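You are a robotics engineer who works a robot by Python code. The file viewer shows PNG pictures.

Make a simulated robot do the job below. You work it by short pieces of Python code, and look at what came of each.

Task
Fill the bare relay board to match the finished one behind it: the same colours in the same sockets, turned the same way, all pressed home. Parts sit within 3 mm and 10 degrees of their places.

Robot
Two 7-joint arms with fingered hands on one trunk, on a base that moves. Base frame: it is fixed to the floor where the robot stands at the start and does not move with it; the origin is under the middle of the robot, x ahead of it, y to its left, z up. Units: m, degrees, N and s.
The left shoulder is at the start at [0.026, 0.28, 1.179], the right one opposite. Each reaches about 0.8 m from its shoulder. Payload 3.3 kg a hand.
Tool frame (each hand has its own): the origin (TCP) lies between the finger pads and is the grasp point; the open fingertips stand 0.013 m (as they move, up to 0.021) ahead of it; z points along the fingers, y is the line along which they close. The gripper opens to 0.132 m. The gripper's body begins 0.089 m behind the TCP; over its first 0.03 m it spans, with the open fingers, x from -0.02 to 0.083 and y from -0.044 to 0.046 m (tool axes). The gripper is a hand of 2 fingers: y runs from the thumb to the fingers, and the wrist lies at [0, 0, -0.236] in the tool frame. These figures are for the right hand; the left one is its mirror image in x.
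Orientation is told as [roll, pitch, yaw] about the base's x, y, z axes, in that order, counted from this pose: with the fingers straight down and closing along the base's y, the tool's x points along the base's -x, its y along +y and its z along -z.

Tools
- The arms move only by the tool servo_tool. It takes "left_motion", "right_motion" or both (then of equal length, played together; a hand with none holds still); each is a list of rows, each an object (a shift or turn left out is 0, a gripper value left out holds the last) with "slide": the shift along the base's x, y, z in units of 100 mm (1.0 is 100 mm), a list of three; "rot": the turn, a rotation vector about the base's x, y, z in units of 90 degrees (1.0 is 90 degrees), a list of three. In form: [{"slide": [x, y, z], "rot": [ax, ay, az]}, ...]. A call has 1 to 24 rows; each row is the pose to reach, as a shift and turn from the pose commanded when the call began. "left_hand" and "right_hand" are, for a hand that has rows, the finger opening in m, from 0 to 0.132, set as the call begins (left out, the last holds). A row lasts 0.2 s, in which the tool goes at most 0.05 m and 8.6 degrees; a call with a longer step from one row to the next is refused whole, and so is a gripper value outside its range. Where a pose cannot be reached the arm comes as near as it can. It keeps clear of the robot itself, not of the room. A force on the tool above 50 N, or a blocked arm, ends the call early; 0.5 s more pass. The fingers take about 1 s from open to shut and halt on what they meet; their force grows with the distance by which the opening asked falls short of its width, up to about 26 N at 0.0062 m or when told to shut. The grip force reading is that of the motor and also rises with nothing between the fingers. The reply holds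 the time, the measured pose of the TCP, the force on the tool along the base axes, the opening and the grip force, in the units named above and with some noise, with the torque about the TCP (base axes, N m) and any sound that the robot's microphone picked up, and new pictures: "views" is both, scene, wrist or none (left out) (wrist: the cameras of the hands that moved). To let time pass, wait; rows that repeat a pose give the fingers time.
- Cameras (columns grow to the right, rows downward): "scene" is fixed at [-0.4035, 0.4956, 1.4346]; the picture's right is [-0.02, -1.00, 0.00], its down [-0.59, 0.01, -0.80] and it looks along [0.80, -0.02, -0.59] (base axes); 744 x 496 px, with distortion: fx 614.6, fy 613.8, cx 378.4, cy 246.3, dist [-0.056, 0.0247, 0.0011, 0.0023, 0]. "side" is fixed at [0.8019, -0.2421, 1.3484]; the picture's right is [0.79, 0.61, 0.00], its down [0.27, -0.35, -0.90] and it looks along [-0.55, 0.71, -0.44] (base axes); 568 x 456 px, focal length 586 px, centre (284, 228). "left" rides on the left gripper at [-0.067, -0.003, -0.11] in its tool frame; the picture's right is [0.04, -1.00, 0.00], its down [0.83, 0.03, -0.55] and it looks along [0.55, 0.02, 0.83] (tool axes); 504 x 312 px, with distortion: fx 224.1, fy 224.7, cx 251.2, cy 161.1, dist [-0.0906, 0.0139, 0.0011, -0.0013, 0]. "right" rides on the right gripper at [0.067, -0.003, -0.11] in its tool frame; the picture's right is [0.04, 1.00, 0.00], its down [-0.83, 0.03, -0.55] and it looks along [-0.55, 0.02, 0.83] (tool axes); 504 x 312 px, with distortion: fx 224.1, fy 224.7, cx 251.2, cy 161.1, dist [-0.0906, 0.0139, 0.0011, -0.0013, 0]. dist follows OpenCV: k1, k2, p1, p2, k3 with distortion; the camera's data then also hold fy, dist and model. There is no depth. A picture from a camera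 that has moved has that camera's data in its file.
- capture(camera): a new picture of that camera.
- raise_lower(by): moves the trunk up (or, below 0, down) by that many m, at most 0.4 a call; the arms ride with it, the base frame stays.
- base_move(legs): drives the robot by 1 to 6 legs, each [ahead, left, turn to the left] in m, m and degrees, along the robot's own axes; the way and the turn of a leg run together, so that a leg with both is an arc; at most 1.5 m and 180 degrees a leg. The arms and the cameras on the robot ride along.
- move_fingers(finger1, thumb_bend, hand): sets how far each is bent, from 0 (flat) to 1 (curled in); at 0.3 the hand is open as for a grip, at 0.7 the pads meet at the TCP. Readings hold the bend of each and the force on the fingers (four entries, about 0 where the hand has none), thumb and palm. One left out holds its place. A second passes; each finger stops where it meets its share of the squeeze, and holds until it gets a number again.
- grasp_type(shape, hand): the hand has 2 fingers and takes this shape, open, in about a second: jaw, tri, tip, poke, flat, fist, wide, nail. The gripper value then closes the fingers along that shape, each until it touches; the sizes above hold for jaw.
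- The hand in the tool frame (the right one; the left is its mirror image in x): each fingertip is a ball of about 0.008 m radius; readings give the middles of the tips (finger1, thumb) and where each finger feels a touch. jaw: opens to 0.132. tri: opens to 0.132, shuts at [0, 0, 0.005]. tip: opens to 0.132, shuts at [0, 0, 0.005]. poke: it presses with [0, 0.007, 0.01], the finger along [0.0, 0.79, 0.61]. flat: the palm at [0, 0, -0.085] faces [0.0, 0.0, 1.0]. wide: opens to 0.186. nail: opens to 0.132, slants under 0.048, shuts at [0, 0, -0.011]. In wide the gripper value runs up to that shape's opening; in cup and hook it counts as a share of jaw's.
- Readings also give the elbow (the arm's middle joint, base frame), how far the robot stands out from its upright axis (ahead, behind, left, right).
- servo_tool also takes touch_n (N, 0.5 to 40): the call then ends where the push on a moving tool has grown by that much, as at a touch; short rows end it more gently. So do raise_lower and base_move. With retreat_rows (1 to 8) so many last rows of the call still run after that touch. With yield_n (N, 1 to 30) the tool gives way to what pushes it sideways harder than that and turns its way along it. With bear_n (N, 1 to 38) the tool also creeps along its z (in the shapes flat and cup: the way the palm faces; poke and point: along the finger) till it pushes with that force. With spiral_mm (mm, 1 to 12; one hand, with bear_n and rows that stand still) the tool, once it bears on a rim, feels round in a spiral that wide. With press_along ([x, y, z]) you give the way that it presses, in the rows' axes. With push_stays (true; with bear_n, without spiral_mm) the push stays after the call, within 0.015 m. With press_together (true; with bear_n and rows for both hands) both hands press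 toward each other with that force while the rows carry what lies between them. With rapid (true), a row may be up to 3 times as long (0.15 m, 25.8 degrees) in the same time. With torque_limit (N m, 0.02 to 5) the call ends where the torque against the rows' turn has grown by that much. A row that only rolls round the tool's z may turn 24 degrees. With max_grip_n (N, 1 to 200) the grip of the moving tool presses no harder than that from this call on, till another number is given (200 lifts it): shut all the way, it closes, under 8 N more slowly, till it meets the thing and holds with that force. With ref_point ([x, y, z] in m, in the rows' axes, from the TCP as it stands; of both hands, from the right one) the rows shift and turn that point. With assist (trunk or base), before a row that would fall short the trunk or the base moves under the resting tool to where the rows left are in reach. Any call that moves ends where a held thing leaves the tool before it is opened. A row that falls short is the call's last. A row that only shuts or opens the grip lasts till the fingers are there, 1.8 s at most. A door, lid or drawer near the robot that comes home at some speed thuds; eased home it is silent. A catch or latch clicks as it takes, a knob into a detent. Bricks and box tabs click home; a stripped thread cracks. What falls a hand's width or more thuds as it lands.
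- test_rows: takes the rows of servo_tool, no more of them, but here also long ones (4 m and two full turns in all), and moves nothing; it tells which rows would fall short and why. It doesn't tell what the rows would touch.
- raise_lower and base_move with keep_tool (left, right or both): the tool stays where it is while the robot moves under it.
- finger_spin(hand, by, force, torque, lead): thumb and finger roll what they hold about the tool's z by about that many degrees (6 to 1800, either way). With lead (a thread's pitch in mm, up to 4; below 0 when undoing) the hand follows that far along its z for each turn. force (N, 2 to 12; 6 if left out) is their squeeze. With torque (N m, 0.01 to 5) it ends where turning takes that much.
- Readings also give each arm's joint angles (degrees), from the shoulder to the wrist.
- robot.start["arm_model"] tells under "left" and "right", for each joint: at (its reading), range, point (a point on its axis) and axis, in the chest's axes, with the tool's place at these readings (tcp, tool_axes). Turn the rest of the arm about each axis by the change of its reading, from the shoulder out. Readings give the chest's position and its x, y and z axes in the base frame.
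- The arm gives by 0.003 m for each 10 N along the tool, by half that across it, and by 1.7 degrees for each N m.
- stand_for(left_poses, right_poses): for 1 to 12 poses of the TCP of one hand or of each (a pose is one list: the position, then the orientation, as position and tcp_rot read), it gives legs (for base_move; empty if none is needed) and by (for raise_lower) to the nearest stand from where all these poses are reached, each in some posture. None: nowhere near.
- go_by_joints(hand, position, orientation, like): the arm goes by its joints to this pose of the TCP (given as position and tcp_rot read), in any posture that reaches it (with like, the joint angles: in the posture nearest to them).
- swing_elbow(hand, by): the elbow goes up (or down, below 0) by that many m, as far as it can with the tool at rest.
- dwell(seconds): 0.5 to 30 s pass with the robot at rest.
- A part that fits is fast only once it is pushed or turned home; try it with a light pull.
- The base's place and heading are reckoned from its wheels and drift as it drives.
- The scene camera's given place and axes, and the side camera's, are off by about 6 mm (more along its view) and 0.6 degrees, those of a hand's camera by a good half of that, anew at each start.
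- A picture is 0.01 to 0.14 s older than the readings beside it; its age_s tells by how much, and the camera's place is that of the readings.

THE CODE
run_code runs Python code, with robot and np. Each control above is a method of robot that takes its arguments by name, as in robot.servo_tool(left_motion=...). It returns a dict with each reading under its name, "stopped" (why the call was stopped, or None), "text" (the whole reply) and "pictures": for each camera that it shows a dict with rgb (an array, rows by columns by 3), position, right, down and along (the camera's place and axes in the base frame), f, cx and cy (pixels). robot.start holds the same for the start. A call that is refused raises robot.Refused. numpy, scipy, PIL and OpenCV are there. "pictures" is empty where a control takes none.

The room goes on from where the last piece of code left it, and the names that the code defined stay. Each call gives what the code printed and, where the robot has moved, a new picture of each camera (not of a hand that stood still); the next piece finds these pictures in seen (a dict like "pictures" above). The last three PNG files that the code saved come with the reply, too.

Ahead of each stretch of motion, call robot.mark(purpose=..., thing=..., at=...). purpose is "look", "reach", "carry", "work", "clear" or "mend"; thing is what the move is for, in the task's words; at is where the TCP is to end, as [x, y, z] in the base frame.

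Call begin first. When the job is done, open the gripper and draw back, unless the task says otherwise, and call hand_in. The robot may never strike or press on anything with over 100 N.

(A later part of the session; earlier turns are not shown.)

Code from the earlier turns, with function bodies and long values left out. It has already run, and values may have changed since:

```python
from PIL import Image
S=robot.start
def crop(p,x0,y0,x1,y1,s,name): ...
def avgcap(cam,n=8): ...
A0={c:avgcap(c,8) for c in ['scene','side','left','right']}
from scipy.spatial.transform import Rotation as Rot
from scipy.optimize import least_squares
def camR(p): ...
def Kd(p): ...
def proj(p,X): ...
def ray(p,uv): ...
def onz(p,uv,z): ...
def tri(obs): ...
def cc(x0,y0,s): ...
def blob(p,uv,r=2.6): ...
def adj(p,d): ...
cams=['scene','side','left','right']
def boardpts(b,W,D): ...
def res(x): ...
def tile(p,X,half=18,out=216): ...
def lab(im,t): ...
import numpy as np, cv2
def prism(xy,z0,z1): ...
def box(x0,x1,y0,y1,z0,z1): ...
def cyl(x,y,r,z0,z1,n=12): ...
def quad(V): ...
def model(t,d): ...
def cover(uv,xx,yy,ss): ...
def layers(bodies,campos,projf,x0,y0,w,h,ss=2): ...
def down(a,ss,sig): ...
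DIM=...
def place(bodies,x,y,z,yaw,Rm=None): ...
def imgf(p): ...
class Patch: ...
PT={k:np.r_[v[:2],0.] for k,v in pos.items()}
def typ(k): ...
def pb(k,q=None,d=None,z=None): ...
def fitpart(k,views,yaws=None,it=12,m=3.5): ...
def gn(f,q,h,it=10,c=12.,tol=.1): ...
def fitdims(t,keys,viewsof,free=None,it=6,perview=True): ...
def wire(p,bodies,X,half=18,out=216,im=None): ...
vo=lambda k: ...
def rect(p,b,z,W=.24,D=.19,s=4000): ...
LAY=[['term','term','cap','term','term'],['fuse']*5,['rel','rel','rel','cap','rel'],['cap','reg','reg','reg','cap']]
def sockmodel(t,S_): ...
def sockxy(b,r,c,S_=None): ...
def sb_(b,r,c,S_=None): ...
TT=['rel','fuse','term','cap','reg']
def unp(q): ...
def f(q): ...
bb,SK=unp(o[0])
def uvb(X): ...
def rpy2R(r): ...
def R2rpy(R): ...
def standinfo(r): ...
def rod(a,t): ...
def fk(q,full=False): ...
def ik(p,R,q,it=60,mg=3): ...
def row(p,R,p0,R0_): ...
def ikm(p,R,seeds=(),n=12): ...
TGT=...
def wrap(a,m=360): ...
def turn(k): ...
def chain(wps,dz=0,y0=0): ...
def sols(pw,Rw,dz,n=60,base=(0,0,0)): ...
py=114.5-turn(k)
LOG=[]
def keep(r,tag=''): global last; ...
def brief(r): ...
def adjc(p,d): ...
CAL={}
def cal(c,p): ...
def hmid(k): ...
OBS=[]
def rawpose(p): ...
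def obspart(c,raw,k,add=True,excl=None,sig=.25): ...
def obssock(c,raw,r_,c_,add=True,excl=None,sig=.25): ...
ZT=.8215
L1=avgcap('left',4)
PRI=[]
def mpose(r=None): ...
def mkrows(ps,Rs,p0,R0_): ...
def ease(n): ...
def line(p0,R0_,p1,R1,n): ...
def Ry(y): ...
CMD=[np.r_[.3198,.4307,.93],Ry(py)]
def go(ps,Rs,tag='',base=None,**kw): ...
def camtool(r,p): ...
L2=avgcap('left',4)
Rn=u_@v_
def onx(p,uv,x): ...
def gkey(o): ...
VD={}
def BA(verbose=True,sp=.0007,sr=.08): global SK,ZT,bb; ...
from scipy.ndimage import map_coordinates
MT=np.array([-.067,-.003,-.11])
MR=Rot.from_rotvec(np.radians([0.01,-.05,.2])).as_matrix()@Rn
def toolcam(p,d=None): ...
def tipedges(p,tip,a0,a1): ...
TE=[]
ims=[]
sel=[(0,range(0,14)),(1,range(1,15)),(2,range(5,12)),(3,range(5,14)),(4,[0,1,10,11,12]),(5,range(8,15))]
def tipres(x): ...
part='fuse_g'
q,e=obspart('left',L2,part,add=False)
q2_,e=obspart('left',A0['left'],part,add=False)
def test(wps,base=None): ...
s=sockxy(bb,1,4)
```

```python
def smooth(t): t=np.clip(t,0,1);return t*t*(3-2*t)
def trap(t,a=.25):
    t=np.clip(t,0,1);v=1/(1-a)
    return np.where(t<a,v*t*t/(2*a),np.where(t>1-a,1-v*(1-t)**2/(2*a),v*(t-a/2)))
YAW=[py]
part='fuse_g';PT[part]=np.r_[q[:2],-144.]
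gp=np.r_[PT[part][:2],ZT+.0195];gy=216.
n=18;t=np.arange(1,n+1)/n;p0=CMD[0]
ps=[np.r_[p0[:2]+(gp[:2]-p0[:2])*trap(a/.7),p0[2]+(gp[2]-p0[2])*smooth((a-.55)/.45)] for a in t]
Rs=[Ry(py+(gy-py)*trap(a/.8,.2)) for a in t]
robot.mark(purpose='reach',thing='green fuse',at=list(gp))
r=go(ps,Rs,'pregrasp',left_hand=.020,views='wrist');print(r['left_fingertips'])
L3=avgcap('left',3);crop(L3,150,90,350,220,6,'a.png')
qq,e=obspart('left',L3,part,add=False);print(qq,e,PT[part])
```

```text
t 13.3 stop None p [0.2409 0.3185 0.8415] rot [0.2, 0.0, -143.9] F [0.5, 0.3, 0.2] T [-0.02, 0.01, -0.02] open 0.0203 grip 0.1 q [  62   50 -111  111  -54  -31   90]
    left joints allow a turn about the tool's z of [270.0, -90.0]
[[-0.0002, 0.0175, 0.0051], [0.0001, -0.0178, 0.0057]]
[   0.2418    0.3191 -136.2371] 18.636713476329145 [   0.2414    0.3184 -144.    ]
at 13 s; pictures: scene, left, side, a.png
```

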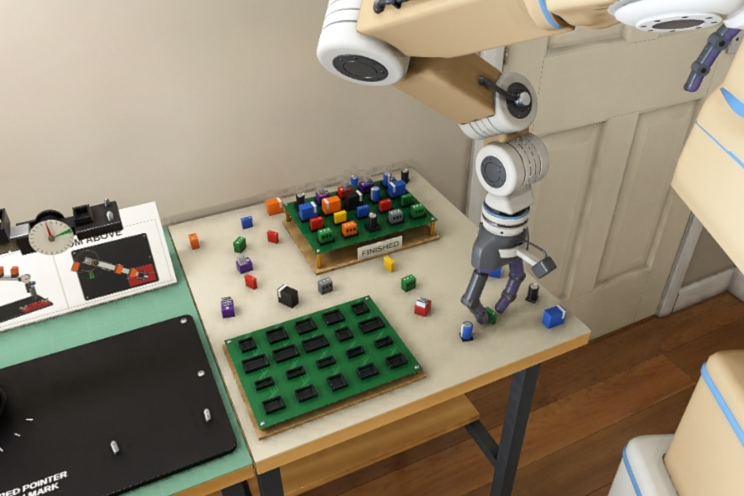

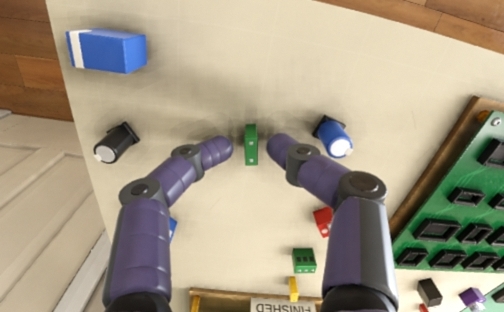

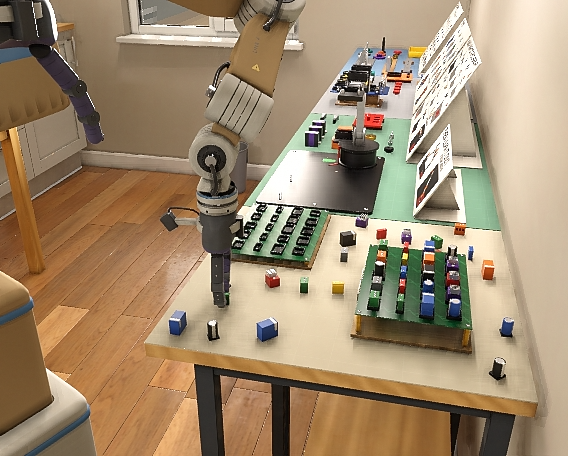

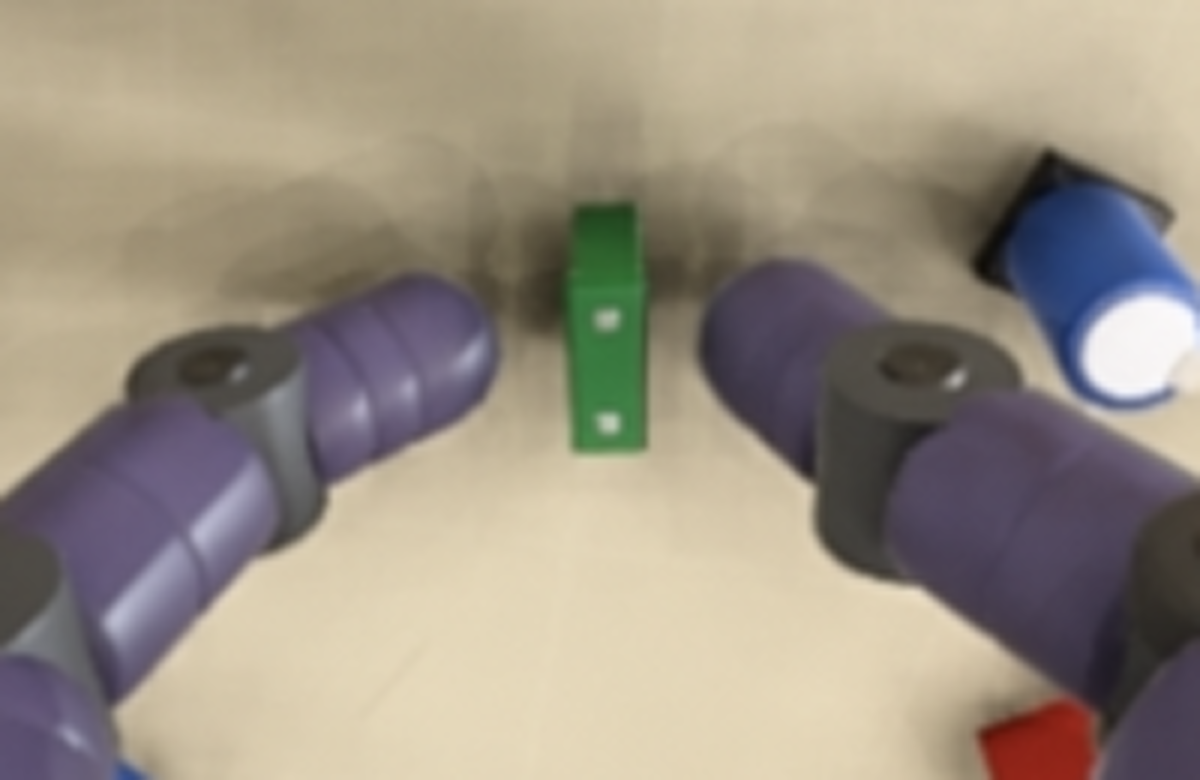

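```python
lib2=r'''
def fingermask(p,r_,grow=2.0):
    # capsules of both fingers, in the tool frame
    pc=toolcam(p);m=np.zeros(p['rgb'].shape[:2],np.uint8)
    for tip,sg in zip(r_['left_fingertips'],(1,-1)):
        tip=np.array(tip);y=abs(tip[1])*1e3
        a=np.radians(np.interp(y,[10,22,74],[50,41,-5]) if sg>0 else np.interp(y,[10,25,75],[32,20,-10]))
        dip=tip+.0225*np.array([0,sg*np.sin(a),-np.cos(a)]);pip=np.array([0,sg*np.interp(y,[10,23,75],[.041,.048,.064]),-.045])
        for A_,B_,r0,r1_ in[(tip,dip,.0085,.0095),(dip,dip,.013,.013),(dip,pip,.0105,.0115),(pip,pip,.016,.016),(pip,np.array([0,sg*.035,-.08]),.013,.014)]:
            for s in np.linspace(0,1,12):
                c=A_+(B_-A_)*s;d=c-pc['position'];z=d@pc['along'];uv=proj(pc,c)[0]
                cv2.circle(m,(int(uv[0]*8-4),int(uv[1]*8-4)),int((224*(r0+(r1_-r0)*s)/z+grow)*8),1,-1,shift=3)
    return m>0
def hidden(X,cp,bodies,skip=-1):
    h=np.zeros(len(X),bool);D=X-cp
    for bi,(V,F) in enumerate(bodies):
        if bi==skip or len(F)<3: continue
        t0=np.zeros(len(X));t1=np.full(len(X),1.)-.0004/np.linalg.norm(D,axis=1)
        pl=[(np.cross(V[f[1]]-V[f[0]],V[f[2]]-V[f[1]]),V[f[0]]) for f in F];pl.append((-pl[-1][0],V[0]))
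        for n,v in pl:
            n=n/np.linalg.norm(n);den=D@n;num=(v-cp)@n-.00015
            with np.errstate(all='ignore'): t=num/den
            t1=np.where(den>0,np.minimum(t1,t),t1);t0=np.where(den<0,np.maximum(t0,t),t0)
        h|=t0<t1
    return h
def edgesamples(p,bodies,occ=(),mask=None,step=1.5,thin=1.8):
    out=[];cp=p['position'];H,W=p['rgb'].shape[:2]
    for bi,(V,F) in enumerate(bodies):
        uv=proj(p,V);vis=[f for f in F if np.cross(V[f[1]]-V[f[0]],V[f[2]]-V[f[1]])@(cp-V[f[0]])>0]
        E={};rnd=len(F)>7
        for f in vis:
            q=uv[f];ar=abs(np.sum(q[:,0]*np.roll(q[:,1],1)-q[:,1]*np.roll(q[:,0],1)))/2;wd=ar/max(np.linalg.norm(q-np.roll(q,1,0),axis=1).max(),1e-6)
            for i in range(len(f)): E.setdefault(tuple(sorted((f[i],f[(i+1)%len(f)]))),[]).append(wd if not rnd else 9)
        for (a,b),w in E.items():
            if len(w)==2 and (min(w)<thin or (rnd and b-a==len(V)//2)): continue
            l=np.linalg.norm(uv[a]-uv[b]);mg=0 if len(F[-1])>4 else min(1.3,l*.4);n=max(1,int((l-2*mg)/step))
            if l<1: continue
            for s in (mg+(np.arange(n)+.5)/n*(l-2*mg))/l: out.append((bi,a,b,s,*((uv[b]-uv[a])/l)))
    if not out: return np.zeros((0,6))
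    out=np.array(out);X=spts(bodies,out);uv=proj(p,X);ok=(uv[:,0]>5)&(uv[:,0]<W-5)&(uv[:,1]>5)&(uv[:,1]<H-5)&((X-cp)@p['along']>.02)&((X-cp)@p['along']>.55*np.linalg.norm(X-cp,axis=1))
    for bi in range(len(bodies)):
        s=out[:,0]==bi
        if s.any(): ok[s]&=~hidden(X[s],cp,bodies,bi)
    if len(occ): ok&=~hidden(X,cp,occ)
    if mask is not None: ok&=~mask[np.clip(uv[:,1].astype(int),0,H-1),np.clip(uv[:,0].astype(int),0,W-1)]
    return out[ok]
def spts(bodies,sm):
    off=np.cumsum([0]+[len(b[0]) for b in bodies]);V=np.vstack([b[0] for b in bodies]);o=off[sm[:,0].astype(int)]
    A=V[o+sm[:,1].astype(int)];B=V[o+sm[:,2].astype(int)];return A+(B-A)*sm[:,3:4]
def findedges(p,uv,tg,R_):
    nr=np.c_[-tg[:,1],tg[:,0]];s=np.arange(-R_-1,R_+1.01,.25);im=imgf(p);v=0
    for dt in(-.7,0,.7):
        P_=(uv[:,None]+s[None,:,None]*nr[:,None]+dt*tg[:,None]-.5).astype(np.float32)
        v=v+cv2.remap(im,P_[...,0],P_[...,1],cv2.INTER_CUBIC)/3
    g=np.linalg.norm(v[:,4:]-v[:,:-4],axis=2);s=s[2:-2]
    pk=np.zeros_like(g,bool);pk[:,1:-1]=(g[:,1:-1]>=g[:,:-2])&(g[:,1:-1]>g[:,2:])
    sc=np.where(pk,np.sqrt(g)*np.exp(-.5*(s/(R_*.7))**2),0);i=np.clip(sc.argmax(1),1,len(s)-2);j=np.arange(len(i))
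    a,b,c=g[j,i-1],g[j,i],g[j,i+1];d=s[i]+.25*np.clip(.5*(a-c)/np.minimum(a-2*b+c,-1e-6),-1,1)
    w=np.clip((b-5)/25,0,1)*(sc.max(1)>0)
    return uv+d[:,None]*nr,nr,w
def efit(views,make,q,h,prior=None,radii=(4,2.5,1.5,1.2),dbg=None):
    # views: list of (camera, mask, occluders); make(q,i) gives bodies
    q=np.array(q,float);q0=q.copy();h=np.array(h,float)
    for R_ in radii:
        D=[]
        for i,(p,mask,occ) in enumerate(views):
            B=make(q,i);sm=edgesamples(p,B,occ,mask)
            if len(sm)<3: continue
            D.append((i,p,sm,*findedges(p,proj(p,spts(B,sm)),sm[:,4:6],R_)))
        if not D: return q,9,0,np.full(len(q),99.)
        f=lambda q:np.concatenate([((proj(p,spts(make(q,i),sm))-e)*nr).sum(1) for i,p,sm,e,nr,w in D]);w0=np.concatenate([d[5] for d in D])
        r=f(q);J=np.stack([(f(q+np.eye(len(q))[i]*h[i])-r)/h[i] for i in range(len(q))],1);dq=np.zeros(len(q))
        Pm=np.diag(1/np.array(prior,float)**2) if prior is not None else np.diag(1e-4/h**2)
        for c in(R_*.6,R_*.4,R_*.3,max(.35,R_*.25)):
            w=w0/(1+((r+J@dq)/c)**2)/.5**2;Hs=J.T@(J*w[:,None])+Pm;dq=-np.linalg.solve(Hs,J.T@(w*r)+Pm@(q-q0))
        q=q+dq;r=r+J@dq
    if dbg is not None: dbg[:]=D
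    return q,float(np.sqrt(np.sum(w*r*r)/np.sum(w))),int(w0.sum()),np.sqrt(np.diag(np.linalg.inv(Hs)))
'''
open('fitlib2.py','w').write(lib2);exec(lib2)
def fm(t,d=None):
    d=DIM[t] if d is None else d
    if t=='fuse': return [box(-d[0]/2,d[0]/2,-d[1]/2,d[1]/2,0,d[2])]
    if t=='term': return [box(-d[0]/2,d[0]/2,-d[1]/2,d[1]/2,0,d[2])]
    if t=='cap':
        L,hb,D,H,sw=d;return [box(-L/2,L/2,-L/2,L/2,0,hb),cyl(0,0,D/2,hb,H,20)]
    return model(t,d)
M3=fingermask(L3,last);M2=fingermask(L2,LOG[2][1])
ims=[]
for kk,vs in[('fuse_g',[(L3,M3),(L2,M2)]),('cap_b1',[(L3,M3),(L2,M2)]),('rel_b1',[(L3,M3),(L2,M2)]),('cap_k1',[(L3,M3),(L2,M2)]),('term_g2',[(L3,M3),(L2,M2)]),('reg_r',[(L2,M2),(L1,None)])]:
    for p_,m_ in vs:
        p_=cal('left',p_);mk=lambda q,i:place(fm(typ(kk)),q[0]*1e-3,q[1]*1e-3,ZT,q[2])
        o=efit([(p_,m_,())],mk,PT[kk]*[1e3,1e3,1],[.1,.1,.5]);print(kk,(o[0]-PT[kk]*[1e3,1e3,1]).round(2),round(o[1],2),o[2],o[3].round(2))
        ims.append(wire(p_,mk(o[0],0),np.r_[PT[kk][:2],ZT+.011],half=36 if kk=='rel_b1' else 28,out=300))
Image.fromarray(np.vstack([np.hstack(ims[0::2]),np.hstack(ims[1::2])])).save('a.png')
im=L3['rgb'].copy();im[M3]//=2;crop(im,80,100,420,312,2,'b.png')
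```

```text
fuse_g [-0.05  1.27  3.06] 0.35 46 [0.14 0.11 0.61]
fuse_g [-0.21 -0.14 -1.45] 0.23 54 [0.13 0.11 0.85]
cap_b1 [-0.34  0.15  0.49] 0.28 121 [0.05 0.06 0.9 ]
cap_b1 [ 0.31 -0.26  0.56] 0.38 90 [0.07 0.07 0.95]
rel_b1 [-0.19  0.17  0.09] 0.33 255 [0.03 0.03 0.16]
rel_b1 [ 0.14 -1.07  0.33] 0.34 96 [0.09 0.13 0.45]
cap_k1 [-0.32  0.37  1.9 ] 0.27 110 [0.08 0.05 0.94]
cap_k1 [ 0.39 -0.49  2.47] 0.23 67 [0.11 0.15 2.02]
term_g2 [-0.59 -0.22  0.98] 0.24 61 [0.14 0.16 1.15]
term_g2 [-0.68 -1.23  2.68] 0.24 83 [0.07 0.06 0.6 ]
reg_r [ 0.13 -0.62  1.27] 0.28 112 [0.05 0.05 0.48]
reg_r [-0.12  1.04  0.77] 0.3 74 [0.1  0.1  0.93]
at 13 s; pictures: a.png, b.png
```

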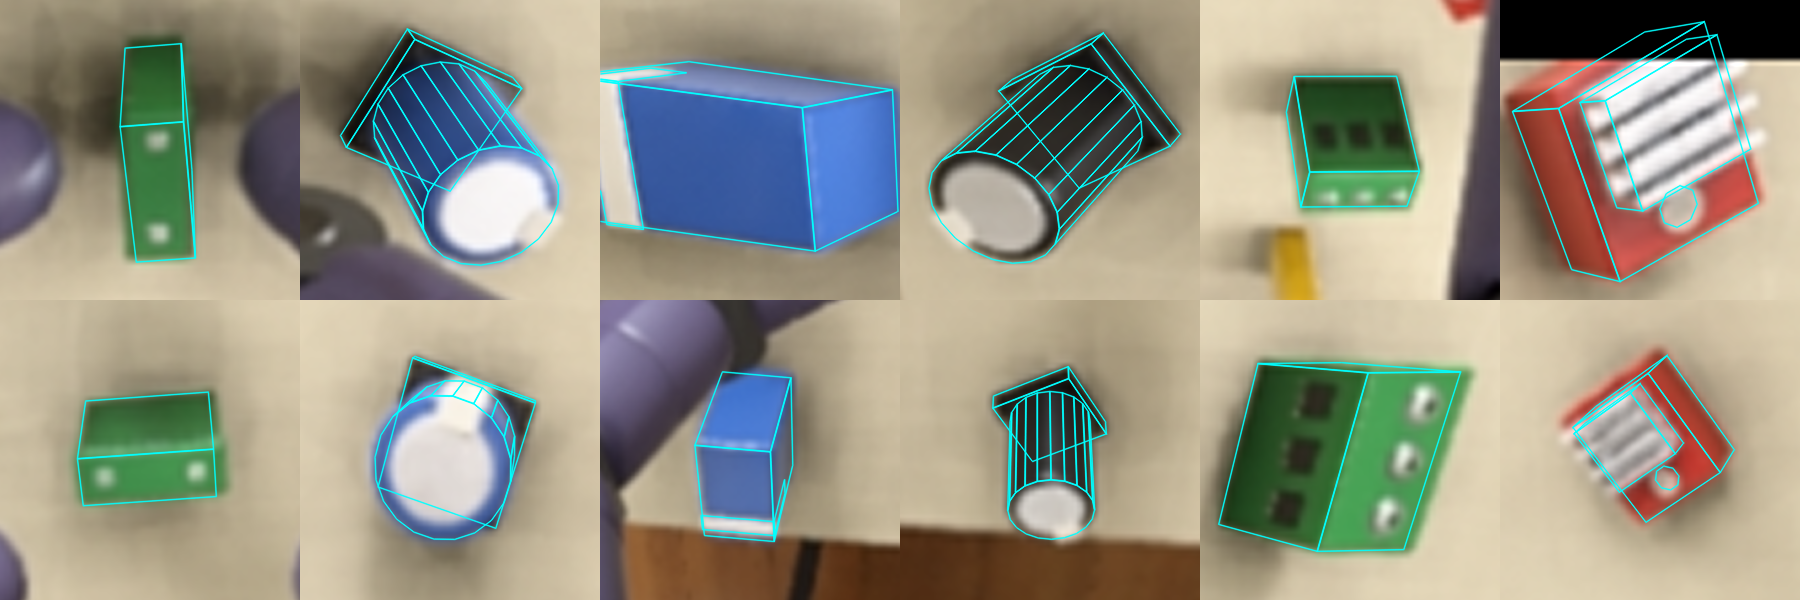

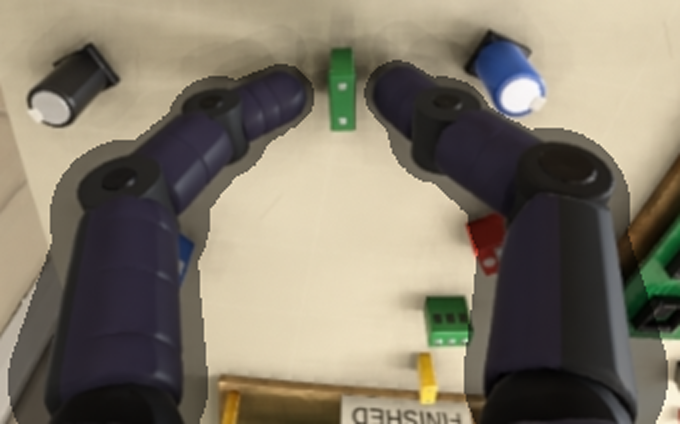

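```python
def fm(t,d=None):
    d=DIM[t] if d is None else d
    if t=='fuse': return model(t,d)
    if t=='term': return [box(-d[0]/2,d[0]/2,-d[1]/2,d[1]/2,0,d[2])]
    if t=='cap':
        L,hb,D,H,sw=d;return [box(-L/2,L/2,-L/2,L/2,0,hb),cyl(0,0,D/2,hb,H,20)]
    return model(t,d)
HV={'L0':(A0['left'],fingermask(A0['left'],S)),'L1':(L1,fingermask(L1,LOG[1][1])),'L2':(L2,M2),'L3':(L3,M3)}
def edims(t,items,free,init=None):
    d0=np.array(DIM[t],float)
    if init: 
        for i,v in init.items(): d0[i]=v
    nf=len(free);vs=[(cal('left',HV[v][0]),HV[v][1],()) for k_,v in items]
    def mk(q,i):
        d=d0.copy();d[free]=q[:nf];a=q[nf+3*i:nf+3*i+3];return place(fm(t,d),a[0]*1e-3,a[1]*1e-3,ZT,a[2])
    q=np.r_[d0[free],np.concatenate([PT[k_]*[1e3,1e3,1] for k_,v in items])]
    o=efit(vs,mk,q,np.r_[[.1]*nf,[.1,.1,.5]*len(items)],np.r_[[1.5]*nf,[3,3,5]*len(items)],radii=(3,2.5,2,1.5,1.2))
    d0[free]=o[0][:nf];DIM[t]=list(d0);print(t,d0.round(2),round(o[1],2),o[3][:nf].round(2));print((o[0]-q)[nf:].reshape(-1,3).round(1).tolist())
    return [wire(vs[i][0],mk(o[0],i),np.r_[PT[k_][:2],ZT+.011],half=28,out=280) for i,(k_,v) in enumerate(items)]
ims=edims('fuse',[('fuse_g','L3'),('fuse_g','L2'),('fuse_y','L1'),('fuse_y','L0'),('fuse_r2','L0')],[0,1,2,3],{0:18,1:7,3:.4})[:3]
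ims+=edims('term',[('term_g2','L2'),('term_g2','L3'),('term_g2','L1'),('term_gy','L0'),('term_g2','L0')],[0,1,2],{0:20,1:12})[:3]
ims+=edims('reg',[('reg_r','L2'),('reg_r','L1'),('reg_p1','L0'),('reg_r','L0')],[0,1,2,3,4,5,6,7],{0:20.5,1:17,5:14.5})[:3]
ims+=edims('cap',[('cap_b1','L3'),('cap_k1','L3'),('cap_b1','L2'),('cap_k1','L2'),('cap_b1','L1')],[0,1,2,3])[:3]
ims+=edims('rel',[('rel_b1','L3'),('rel_b2','L1'),('rel_k','L0'),('rel_b1','L2'),('rel_b2','L0'),('rel_b1','L0')],[0,1,2,3,4,5])[:3]
Image.fromarray(np.vstack([np.hstack(ims[i::3]) for i in range(3)])).save('a.png')
```

```text
fuse [18.69  6.52 19.87  0.19  3.24] 0.23 [0.17 0.14 0.24 0.07]
[[-0.6, 0.7, 0.0], [0.2, 0.3, -1.2], [-0.4, 1.0, 1.4], [-0.6, 0.3, 1.0], [-0.5, -0.6, -1.4]]
term [19.38 12.7  19.08  6.   11.    5.  ] 0.18 [0.1  0.09 0.12]
[[-0.1, -0.9, 1.9], [-0.2, 0.3, 2.5], [-0.7, 0.3, 0.1], [-0.1, -0.2, 4.0], [0.2, -0.1, 1.2]]
reg [21.25 17.15 16.18 -3.3   9.19 12.64  6.21 -7.13] 0.23 [0.14 0.14 0.26 0.1  0.14 0.14 0.21 0.16]
[[-1.1, -0.4, 1.0], [-1.1, 1.3, 0.8], [-1.8, -0.9, 3.0], [-1.0, -0.0, 0.3]]
cap [15.24  3.86 14.65 24.88  4.98] 0.27 [0.1  0.17 0.06 0.15]
[[-0.4, 0.0, 0.3], [-0.4, 0.4, 2.1], [0.3, -0.2, 0.6], [0.3, -0.3, 2.0], [-0.2, 1.2, -1.5]]
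rel [26.6  15.38 24.9   9.36  4.41 13.37] 0.26 [0.1  0.05 0.15 0.06 0.07 0.61]
[[-0.8, 0.9, 0.3], [-0.9, 0.9, -0.4], [-0.4, -1.4, -2.4], [-0.2, 0.4, 0.5], [-0.2, -0.7, 0.1], [-0.3, -0.4, 0.3]]
at 13 s; pictures: a.png
```

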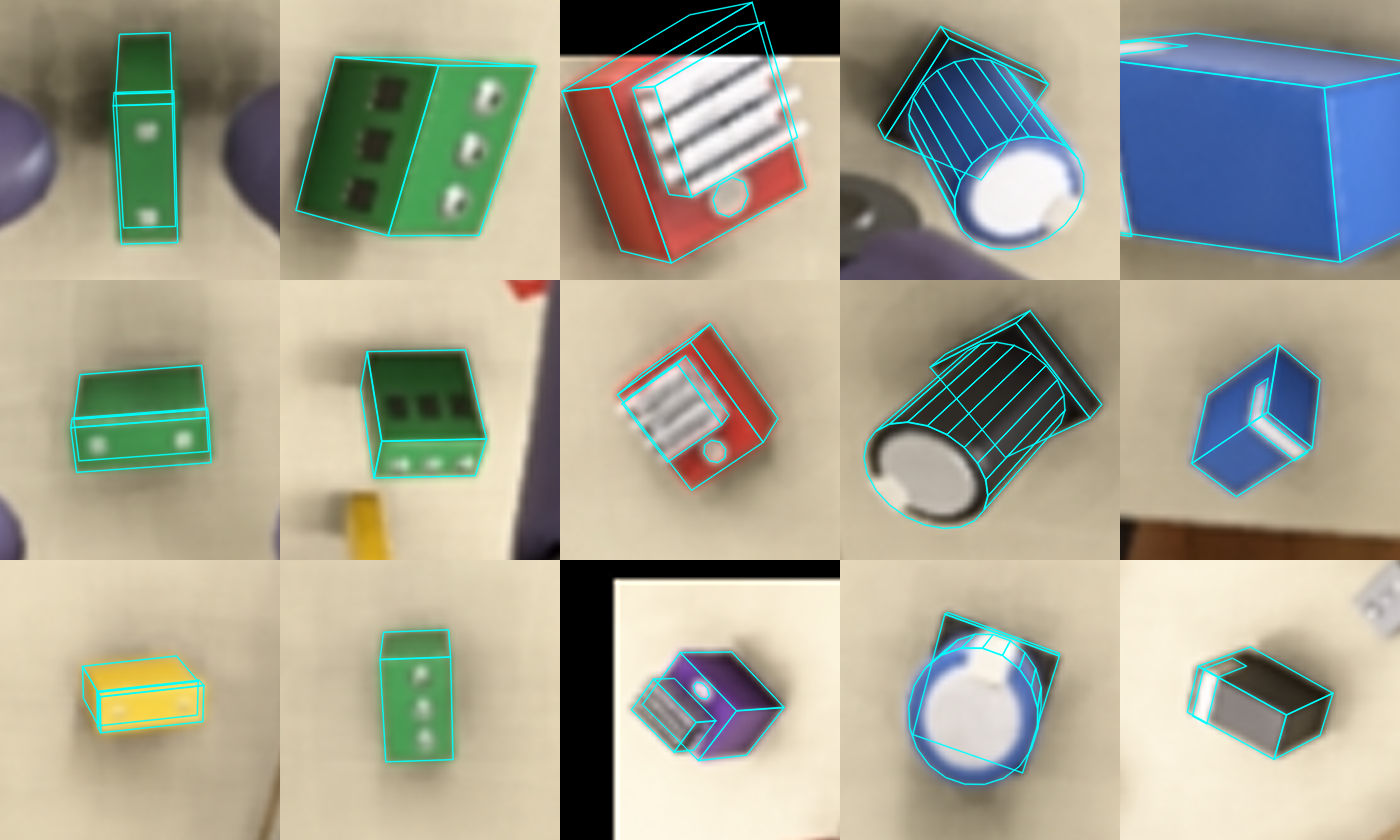

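```python
def arcpath(p0,y0,p1,y1,zc,tilt0=None,tilt1=None,nmin=8,clear0=None,clear1=None):
    # rise, travel and turn, sink: blended. travel starts when z has passed clear0 and ends before z is under clear1
    p0=np.array(p0);p1=np.array(p1);d=np.linalg.norm(p1[:2]-p0[:2]);t0=np.zeros(3) if tilt0 is None else np.array(tilt0);t1=np.zeros(3) if tilt1 is None else np.array(tilt1)
    ang=np.hypot(y1-y0,np.degrees(np.linalg.norm(t1-t0)))
    nm=int(np.ceil(max(d/.042,ang/8.2,2.5)/.8));up=max(zc-p0[2],0);dn=max(zc-p1[2],0)
    a=0 if up<.004 else (1 if up<.02 else 2);b=0 if dn<.004 else (1 if dn<.03 else 2)
    n=nm+a+b;ps=[];Rs=[]
    for i in range(1,n+1):
        s=float(trap((i-a)/nm,.2))
        z=p0[2]+(zc-p0[2])*smooth(i/(a+1.6 if up>=.004 else nm*.6))+(p1[2]-zc)*(1-smooth((n-i)/(b+2.)))
        ps.append(np.r_[p0[:2]+(p1[:2]-p0[:2])*s,z]);Rs.append(Rot.from_rotvec(t0+(t1-t0)*s).as_matrix()@Ry(y0+(y1-y0)*s))
    return ps,Rs
def golong(ps,Rs,tag='',**kw):
    while len(ps)>24:
        h=len(ps)-24 if len(ps)<30 else len(ps)//2
        r=go(ps[:h],Rs[:h],tag,**dict(kw,views='none'));ps,Rs=ps[h:],Rs[h:]
        if r['stopped']: return r
    return go(ps,Rs,tag,**kw)
NAME={'fuse':'fuse','term':'terminal block','cap':'capacitor','rel':'relay','reg':'regulator'};COL={'g':'green','gy':'grey','or':'orange','r':'red','y':'yellow','bl':'blue','b':'blue','k':'black','p':'purple'}
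def nm(k): return COL[k.split('_')[1].rstrip('12')]+' '+NAME[typ(k)]
r=go([CMD[0]],[CMD[1]],'close',left_hand=0.,max_grip_n=20,views='wrist');print(r['left_fingertips'],r['left_finger forces'])
G0=(r,r['pictures']['left'])
crop(G0[1],190,100,310,190,8,'a.png')
```

```text
t 14.7 stop None p [0.241  0.3184 0.8416] rot [0.3, 0.0, -143.9] F [-0.2, 0.0, 0.4] T [0.01, 0.01, 0.0] open 0.0057 grip 20.2 q [  62   50 -111  111  -54  -31   90]
    left_mean force [0.02, -0.01, 0.19]
    left_touch [[-0.0001, 0.0052, 0.0027], [-0.0002, -0.0016, 0.0033]]
    right_mean force [-0.04, 0.27, -0.06]
    left joints allow a turn about the tool's z of [270.0, -90.0]
[[-0.0003, 0.0086, 0.0044], [0.0001, -0.0079, 0.0037]] [18.0, 0.0, 0.1, 0.0, 18.1, 0.0]
at 15 s; pictures: scene, left, side, a.png
```

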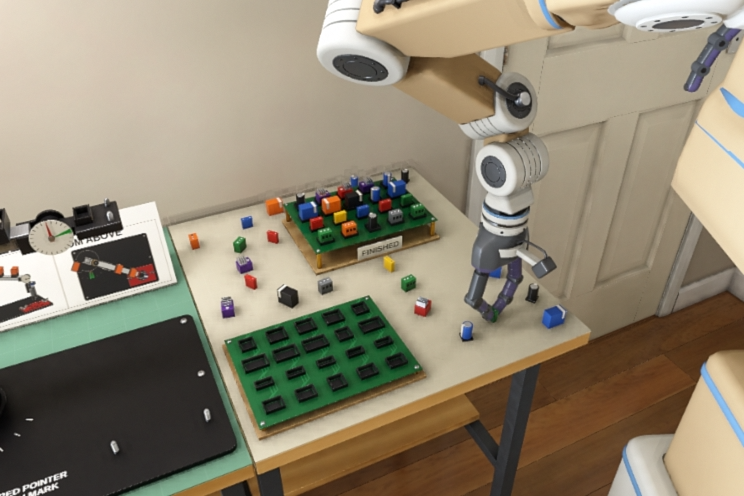

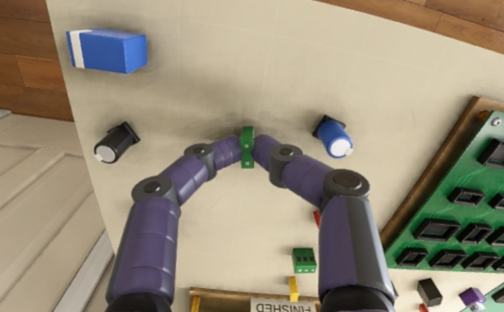

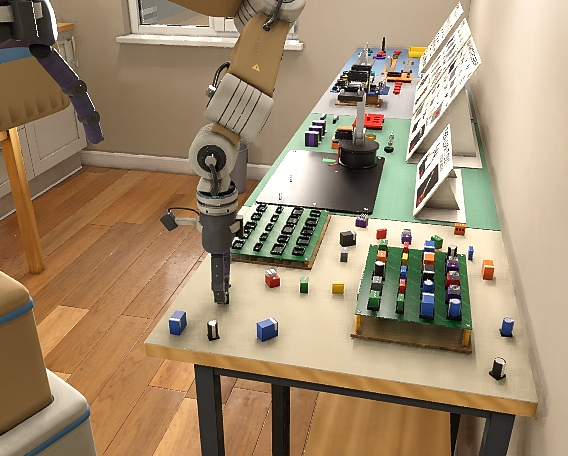

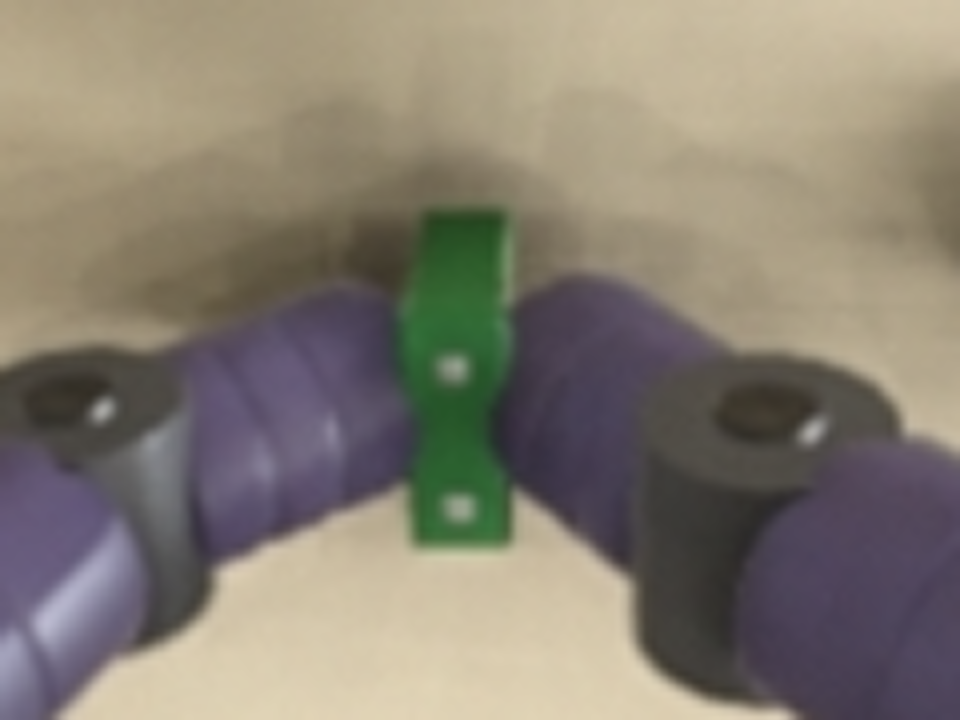

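```python
# in-hand pose: q = bottom centre in "hand-level" axes (X toward the camera, Y toward finger1, Z up), mm and degrees, pivot at the grip
HL=np.array([[-1,0,0],[0,1,0],[0,0,-1.]])
def inh_bodies(t,q,hg,rel=0,tilt=0):
    Rm=Rot.from_euler('xyz',q[3:6],degrees=True).as_matrix()@Rot.from_euler('z',rel,degrees=True).as_matrix()
    Tm=HL@Rot.from_euler('y',-tilt,degrees=True).as_matrix()
    return [((((V-[0,0,hg])@Rm.T+q[:3]-[0,0,5])*1e-3)@Tm.T,F) for V,F in fm(t)]
def inhand(k,p,r_,hg,q0=None,rel=0,tilt=0,prior=(1.5,2,1.2,4,4,4),radii=(4,3,2,1.5,1.2)):
    pc=toolcam(p);m=fingermask(p,r_,1.);t=typ(k)
    o=efit([(pc,m,())],lambda q,i:inh_bodies(t,q,hg,rel,tilt),np.zeros(6) if q0 is None else q0,[.1]*3+[.5]*3,prior,radii)
    return o,wire(pc,inh_bodies(t,o[0],hg,rel,tilt),[0,0,.006],half=36,out=432)
G1=avgcap('left',3)
o0,i0=inhand(part,L3,LOG[-2][1],14.5);print(o0)
o1,i1=inhand(part,G1,last,14.5,q0=o0[0]+[0,1.5,.5,0,0,0]);print(o1)
Image.fromarray(np.hstack([i0,i1])).save('a.png')
```

```text
(array([-0.0549, -1.2386, -0.4136,  1.2598,  0.5936,  0.6641]), 0.2860321714035473, 53, array([0.4082, 0.0856, 0.7194, 0.7663, 0.7002, 0.713 ]))
(array([-1.2334, -0.2723,  0.717 ,  4.4648, -0.1626,  1.2429]), 0.18016604881589035, 19, array([0.7116, 0.164 , 0.9607, 1.4804, 1.9195, 1.2691]))
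at 15 s; pictures: a.png
```

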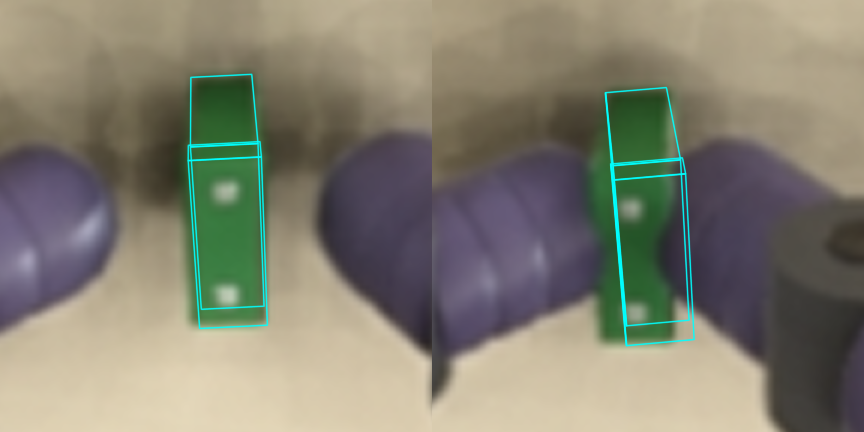

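```python
def fingerballs(r_):
    out=[]
    for tip,sg in zip(r_['left_fingertips'],(1,-1)):
        tip=np.array(tip);y=abs(tip[1])*1e3
        a=np.radians(np.interp(y,[10,22,74],[50,41,-5]) if sg>0 else np.interp(y,[10,25,75],[38,20,-10]))
        dip=tip+.0225*np.array([0,sg*np.sin(a),-np.cos(a)])
        out+=[(tip+(dip-tip)*s,.0085+.001*s) for s in np.linspace(0,1,6)]+[(dip,.0125)]
    return out
BALLS=[]
_es=edgesamples
def edgesamples2(p,bodies,occ=(),mask=None,step=1.,thin=1.8):
    sm=_es(p,bodies,occ,mask,step if BALLS else 1.5,thin)
    if BALLS and len(sm):
        X=spts(bodies,sm);cp=p['position'];D=X-cp;L_=np.linalg.norm(D,axis=1);D/=L_[:,None];ok=np.ones(len(X),bool)
        for c,r_ in BALLS:
            t=np.minimum((c-cp)@D.T,L_);ok&=np.linalg.norm(cp+D*t[:,None]-c,axis=1)>r_+.0006
        sm=sm[ok]
    return sm
edgesamples=edgesamples2
_fm=fm
def sq(x,z,a): return quad([[x-a,-a,z],[x+a,-a,z],[x+a,a,z],[x-a,a,z]])
def disc(x,z,r_): V,F=cyl(x,0,r_,z-.1,z,8);return (V,F[-1:])
XF={'fuse':[5.6,1.1],'term':[6.3,1.8],'cap':[5.7]}
def fm(t,d=None):
    B=_fm(t,d);d=DIM[t] if d is None else d
    if t=='fuse': B=B+[disc(s*XF[t][0],d[2]+.2,XF[t][1]) for s in(-1,1)]
    if t=='term': B=B+[disc(s*XF[t][0],d[2]+.3,XF[t][1]) for s in(-1,0,1)]
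    return B
def inhand(k,p,r_,hg,q0=None,rel=0,tilt=0,prior=(1.5,1.5,1.5,4,4,4),radii=(3,2.5,2,1.5,1.2),show=True):
    pc=toolcam(p);t=typ(k);BALLS[:]=fingerballs(r_);D=[]
    try: o=efit([(pc,None,())],lambda q,i:inh_bodies(t,q,hg,rel,tilt),np.zeros(6) if q0 is None else q0,[.1]*3+[.5]*3,prior,radii,D)
    finally: BALLS[:]=[]
    X=[0,0,.006];im=tile(pc,X,32,448);c=proj(pc,X)[0]
    if D:
        for a,b,w in zip(proj(pc,spts(inh_bodies(t,o[0],hg,rel,tilt),D[0][2])),D[0][3],D[0][5]):
            cv2.circle(im,tuple(((a-c)*7+223.5).round().astype(int)),1,(0,255,255),-1)
            if w>.3: cv2.circle(im,tuple(((b-c)*7+223.5).round().astype(int)),1,(255,0,0),-1)
    return o,im
DIM['fuse']=[18.7,6.6,19.9,.4,3.]
o0,i0=inhand(part,L3,LOG[-2][1],14.5,q0=[0,-.7,0,0,0,0]);print(o0)
o1,i1=inhand(part,G1,last,14.5,q0=o0[0]+[0,2,3,-2,0,0]);print(o1)
Image.fromarray(np.hstack([i0,i1])).save('a.png')
```

```text
(array([ 0.2965, -1.0019, -0.1472,  1.7808,  1.8795, -1.4403]), 0.2879852697786236, 101, array([0.3899, 0.0625, 0.6642, 0.5901, 0.6447, 0.5062]))
(array([-0.1076,  1.1954,  2.1575, -0.6384,  2.3362, -0.7988]), 0.22368742085314106, 69, array([0.4158, 0.0688, 0.6758, 0.6956, 0.694 , 0.5249]))
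at 15 s; pictures: a.png
```

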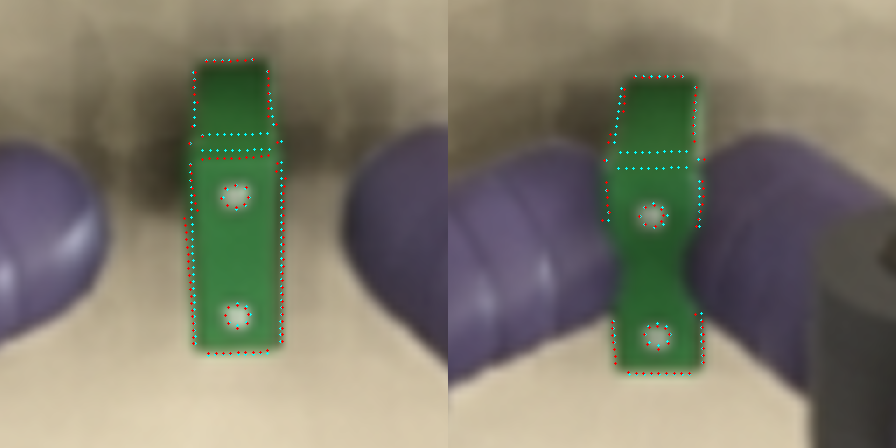

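```python
def inh_off(q,hg):
    Rm=Rot.from_euler('xyz',q[3:6],degrees=True).as_matrix();return (Rm@[0,0,-hg]+q[:3]-[0,0,5])*1e-3
def Rz(a): return Rot.from_euler('z',a,degrees=True).as_matrix()
IH=o1[0].copy();HG=14.5
yp=np.degrees(bb[3])+90-IH[5]*.6
tp=np.r_[sockxy(bb,1,4),bb[2]+.0045+.007]-Rz(yp)@inh_off(IH,HG)
robot.mark(purpose='carry',thing='green fuse',at=list(tp-[0,0,.011]))
ps,Rs=arcpath(CMD[0],gy,tp,yp,.893)
print(len(ps),np.array(ps).round(3).T)
r=golong(ps,Rs,'carry',views='wrist');print(tp,yp)
H1=avgcap('left',4);crop(H1,100,20,400,230,5,'a.png')
```

```text
19 [[0.241 0.241 0.241 0.239 0.235 0.231 0.226 0.222 0.217 0.213 0.208 0.204 0.199 0.195 0.19  0.187 0.185 0.184 0.184]
 [0.318 0.318 0.32  0.326 0.336 0.348 0.36  0.373 0.385 0.397 0.409 0.422 0.434 0.446 0.458 0.468 0.474 0.476 0.476]
 [0.851 0.871 0.889 0.893 0.893 0.893 0.893 0.893 0.893 0.893 0.893 0.893 0.893 0.893 0.893 0.893 0.886 0.873 0.867]]
t 18.8 stop None p [0.183  0.4764 0.8661] rot [0.1, -0.1, 115.3] F [-0.1, -0.5, -0.5] T [-0.01, 0.02, -0.04] open 0.0057 grip 20.1 q [  64   82 -115  111  -42  -20  -43]
    left_touch [[-0.0003, 0.0048, 0.003], [-0.0002, -0.0024, 0.0036]]
    left joints allow a turn about the tool's z of [130.0, -210.0]
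[0.1839 0.4757 0.8665] 115.11856407944714
at 19 s; pictures: scene, left, side, a.png
```

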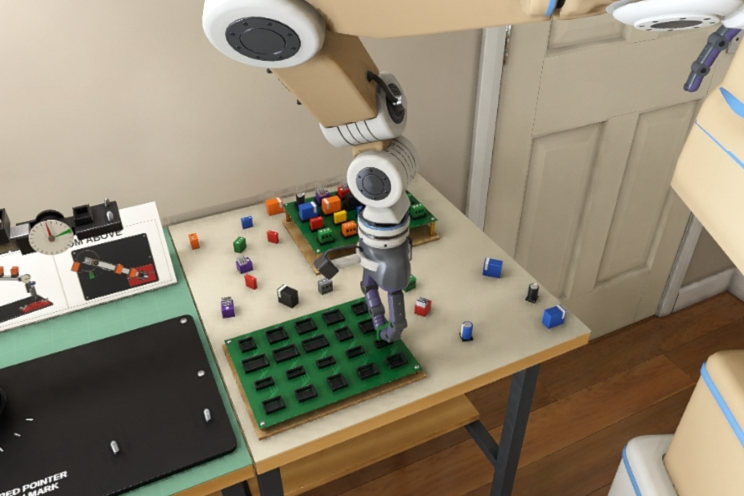

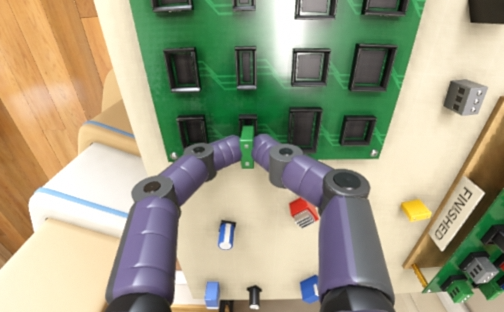

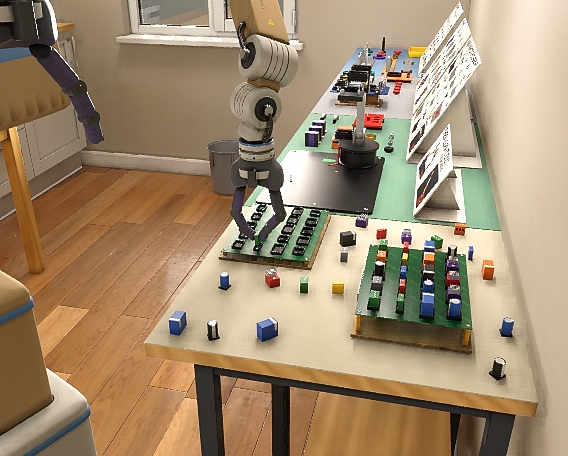

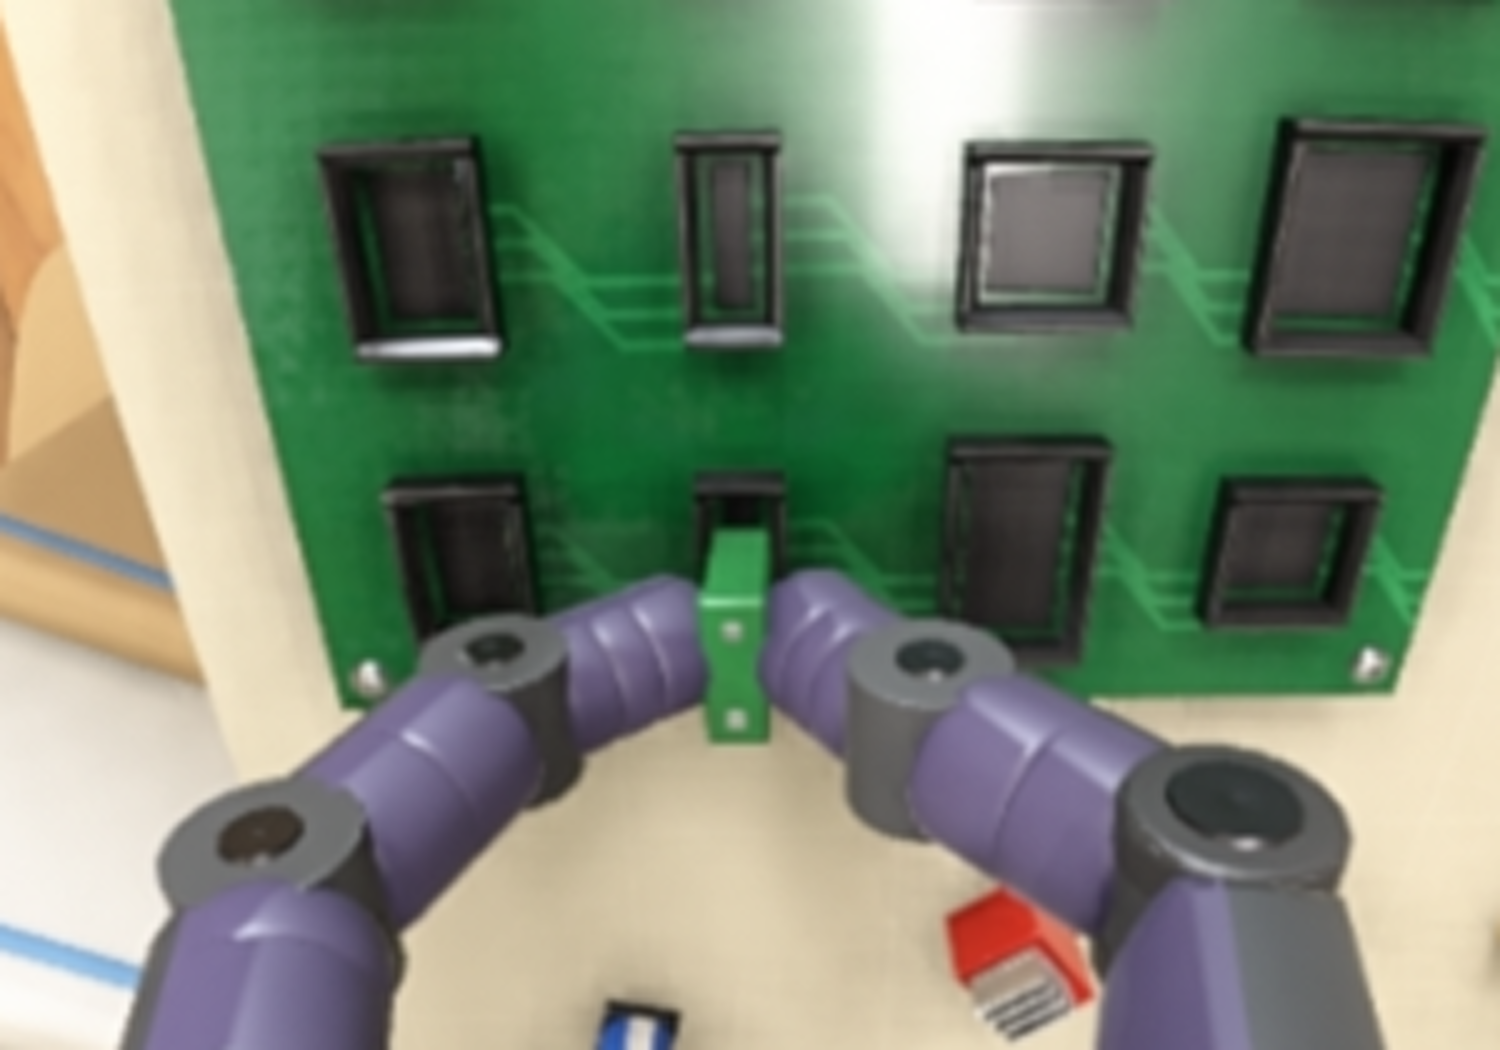

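```python
SEAT={} # parts that sit in the board: key -> (row, col, yaw)
def sockbox(b,r,c,S_=None):
    S_=S_ or SK;xy=sockxy(b,r,c,S_);L,W=S_[LAY[r][c]];return place([box(-L/2,L/2,-W/2,W/2,0,S_['h'])],xy[0],xy[1],b[2],np.degrees(b[3])-90)
def seated(b,k,dz=0): 
    r,c,y=TGT[k];xy=sockxy(b,r,c);return place(fm(typ(k)),xy[0],xy[1],b[2]+dz,np.degrees(b[3])-90+y)
def silh(p,bodies,occ=(),mask=None,step=1.5,thin=1.8): return edgesamples2(p,bodies,occ,mask,step,99.)
def heldworld(k,r_,q,hg,p,rel=0,tilt=0):
    # held part in the world, through the picture's own camera place
    pc=toolcam(p);pw=cal('left',p);R=camR(pw).T@camR(pc);t=pw['position']-R@pc['position']
    return [(V@R.T+t,F) for V,F in inh_bodies(typ(k),q,hg,rel,tilt)],R,t
def fitboard(p,r_,occ=(),free=False,prior=(3,3,1.5,1),dbg=None):
    global edgesamples
    pw=cal('left',p);m=fingermask(p,r_,2.)
    cells=[(r,c) for r in range(4) for c in range(5) if (lambda uv:0<uv[0]<504 and -10<uv[1]<312)(proj(pw,[*sockxy(bb,r,c),bb[2]])[0])]
    occ=list(occ)+[(V*1.,F) for k in SEAT for V,F in seated(bb,k)]
    t,R=mpose(r_);c0=t[:2]
    def unp(q):
        b=bb.copy();a=np.radians(q[3]);d=bb[:2]-c0;b[:2]=c0+np.array([[np.cos(a),-np.sin(a)],[np.sin(a),np.cos(a)]])@d+q[:2]*1e-3;b[2]+=q[2]*1e-3;b[3]+=a
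        S_=dict(SK)
        if free:
            S_['pu'],S_['pv'],S_['h']=SK['pu']+q[4],SK['pv']+q[5],SK['h']+q[6]
            for i,t_ in enumerate(TT): S_[t_]=np.array(SK[t_])+q[7+2*i:9+2*i]
        return b,S_
    def mk(q,i):
        b,S_=unp(q);return [sockbox(b,r,c,S_)[0] for r,c in cells]
    n=17 if free else 4;D=[]
    edgesamples=silh
    try: o=efit([(pw,m,occ)],mk,np.zeros(n),[.1]*n,list(prior)+([.1,.1]+[1.]*11 if free else []),(4,2.5,1.5,1.2),D)
    finally: edgesamples=edgesamples2
    if dbg is not None:
        im=cv2.resize(p['rgb'],None,fx=4,fy=4,interpolation=cv2.INTER_CUBIC)
        for a,b_,w in zip(proj(pw,spts(mk(o[0],0),D[0][2])),D[0][3],D[0][5]):
            cv2.circle(im,tuple((a*4-.5).round().astype(int)),1,(0,255,255),-1)
        dbg.append(im)
    return unp(o[0]),o
o2,i2=inhand(part,H1,last,HG,q0=IH);print(o2)
hb_,Rw,tw=heldworld(part,last,o2[0],HG,H1)
dbg=[];(b1,S1),o=fitboard(H1,last,hb_,free=True,dbg=dbg);print(b1,{k:np.round(v,2) for k,v in S1.items()},o[0][:4],o[1:3],o[3][:7])
Image.fromarray(dbg[0][:760,500:1750]).save('a.png');Image.fromarray(i2).save('b.png')
bot=Rw@HL@inh_off(o2[0],HG)+tw;print('bottom',bot,'socket',sockxy(b1,1,4,S1),'tcp via cam',tw,last['left_position'],CMD[0])
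```

```text
(array([ 0.1023,  1.2627,  2.6069, -2.7752,  1.472 ,  0.5246]), 0.1791203588673946, 84, array([0.3189, 0.0579, 0.5532, 0.4149, 0.4212, 0.4813]))
[0.1653 0.559  0.8381 0.4313] {'pu': np.float64(42.03), 'pv': np.float64(37.9), 'h': np.float64(4.5), 'wall': np.float64(2.0), 'rel': array([32.84, 20.09]), 'fuse': array([23.88, 10.28]), 'term': array([24.27, 17.7 ]), 'cap': array([20.95, 20.88]), 'reg': array([25.84, 22.85])} [-0.0435  0.1225  0.3926  0.0718] (0.20729559807404585, 493) [0.05   0.0751 0.3122 0.0334 0.0797 0.0737 0.3223]
bottom [0.1837 0.4746 0.8509] socket [0.1832 0.4748] tcp via cam [0.1841 0.4751 0.8678] [0.183, 0.4764, 0.8661] [0.1839 0.4757 0.8665]
at 19 s; pictures: a.png, b.png
```

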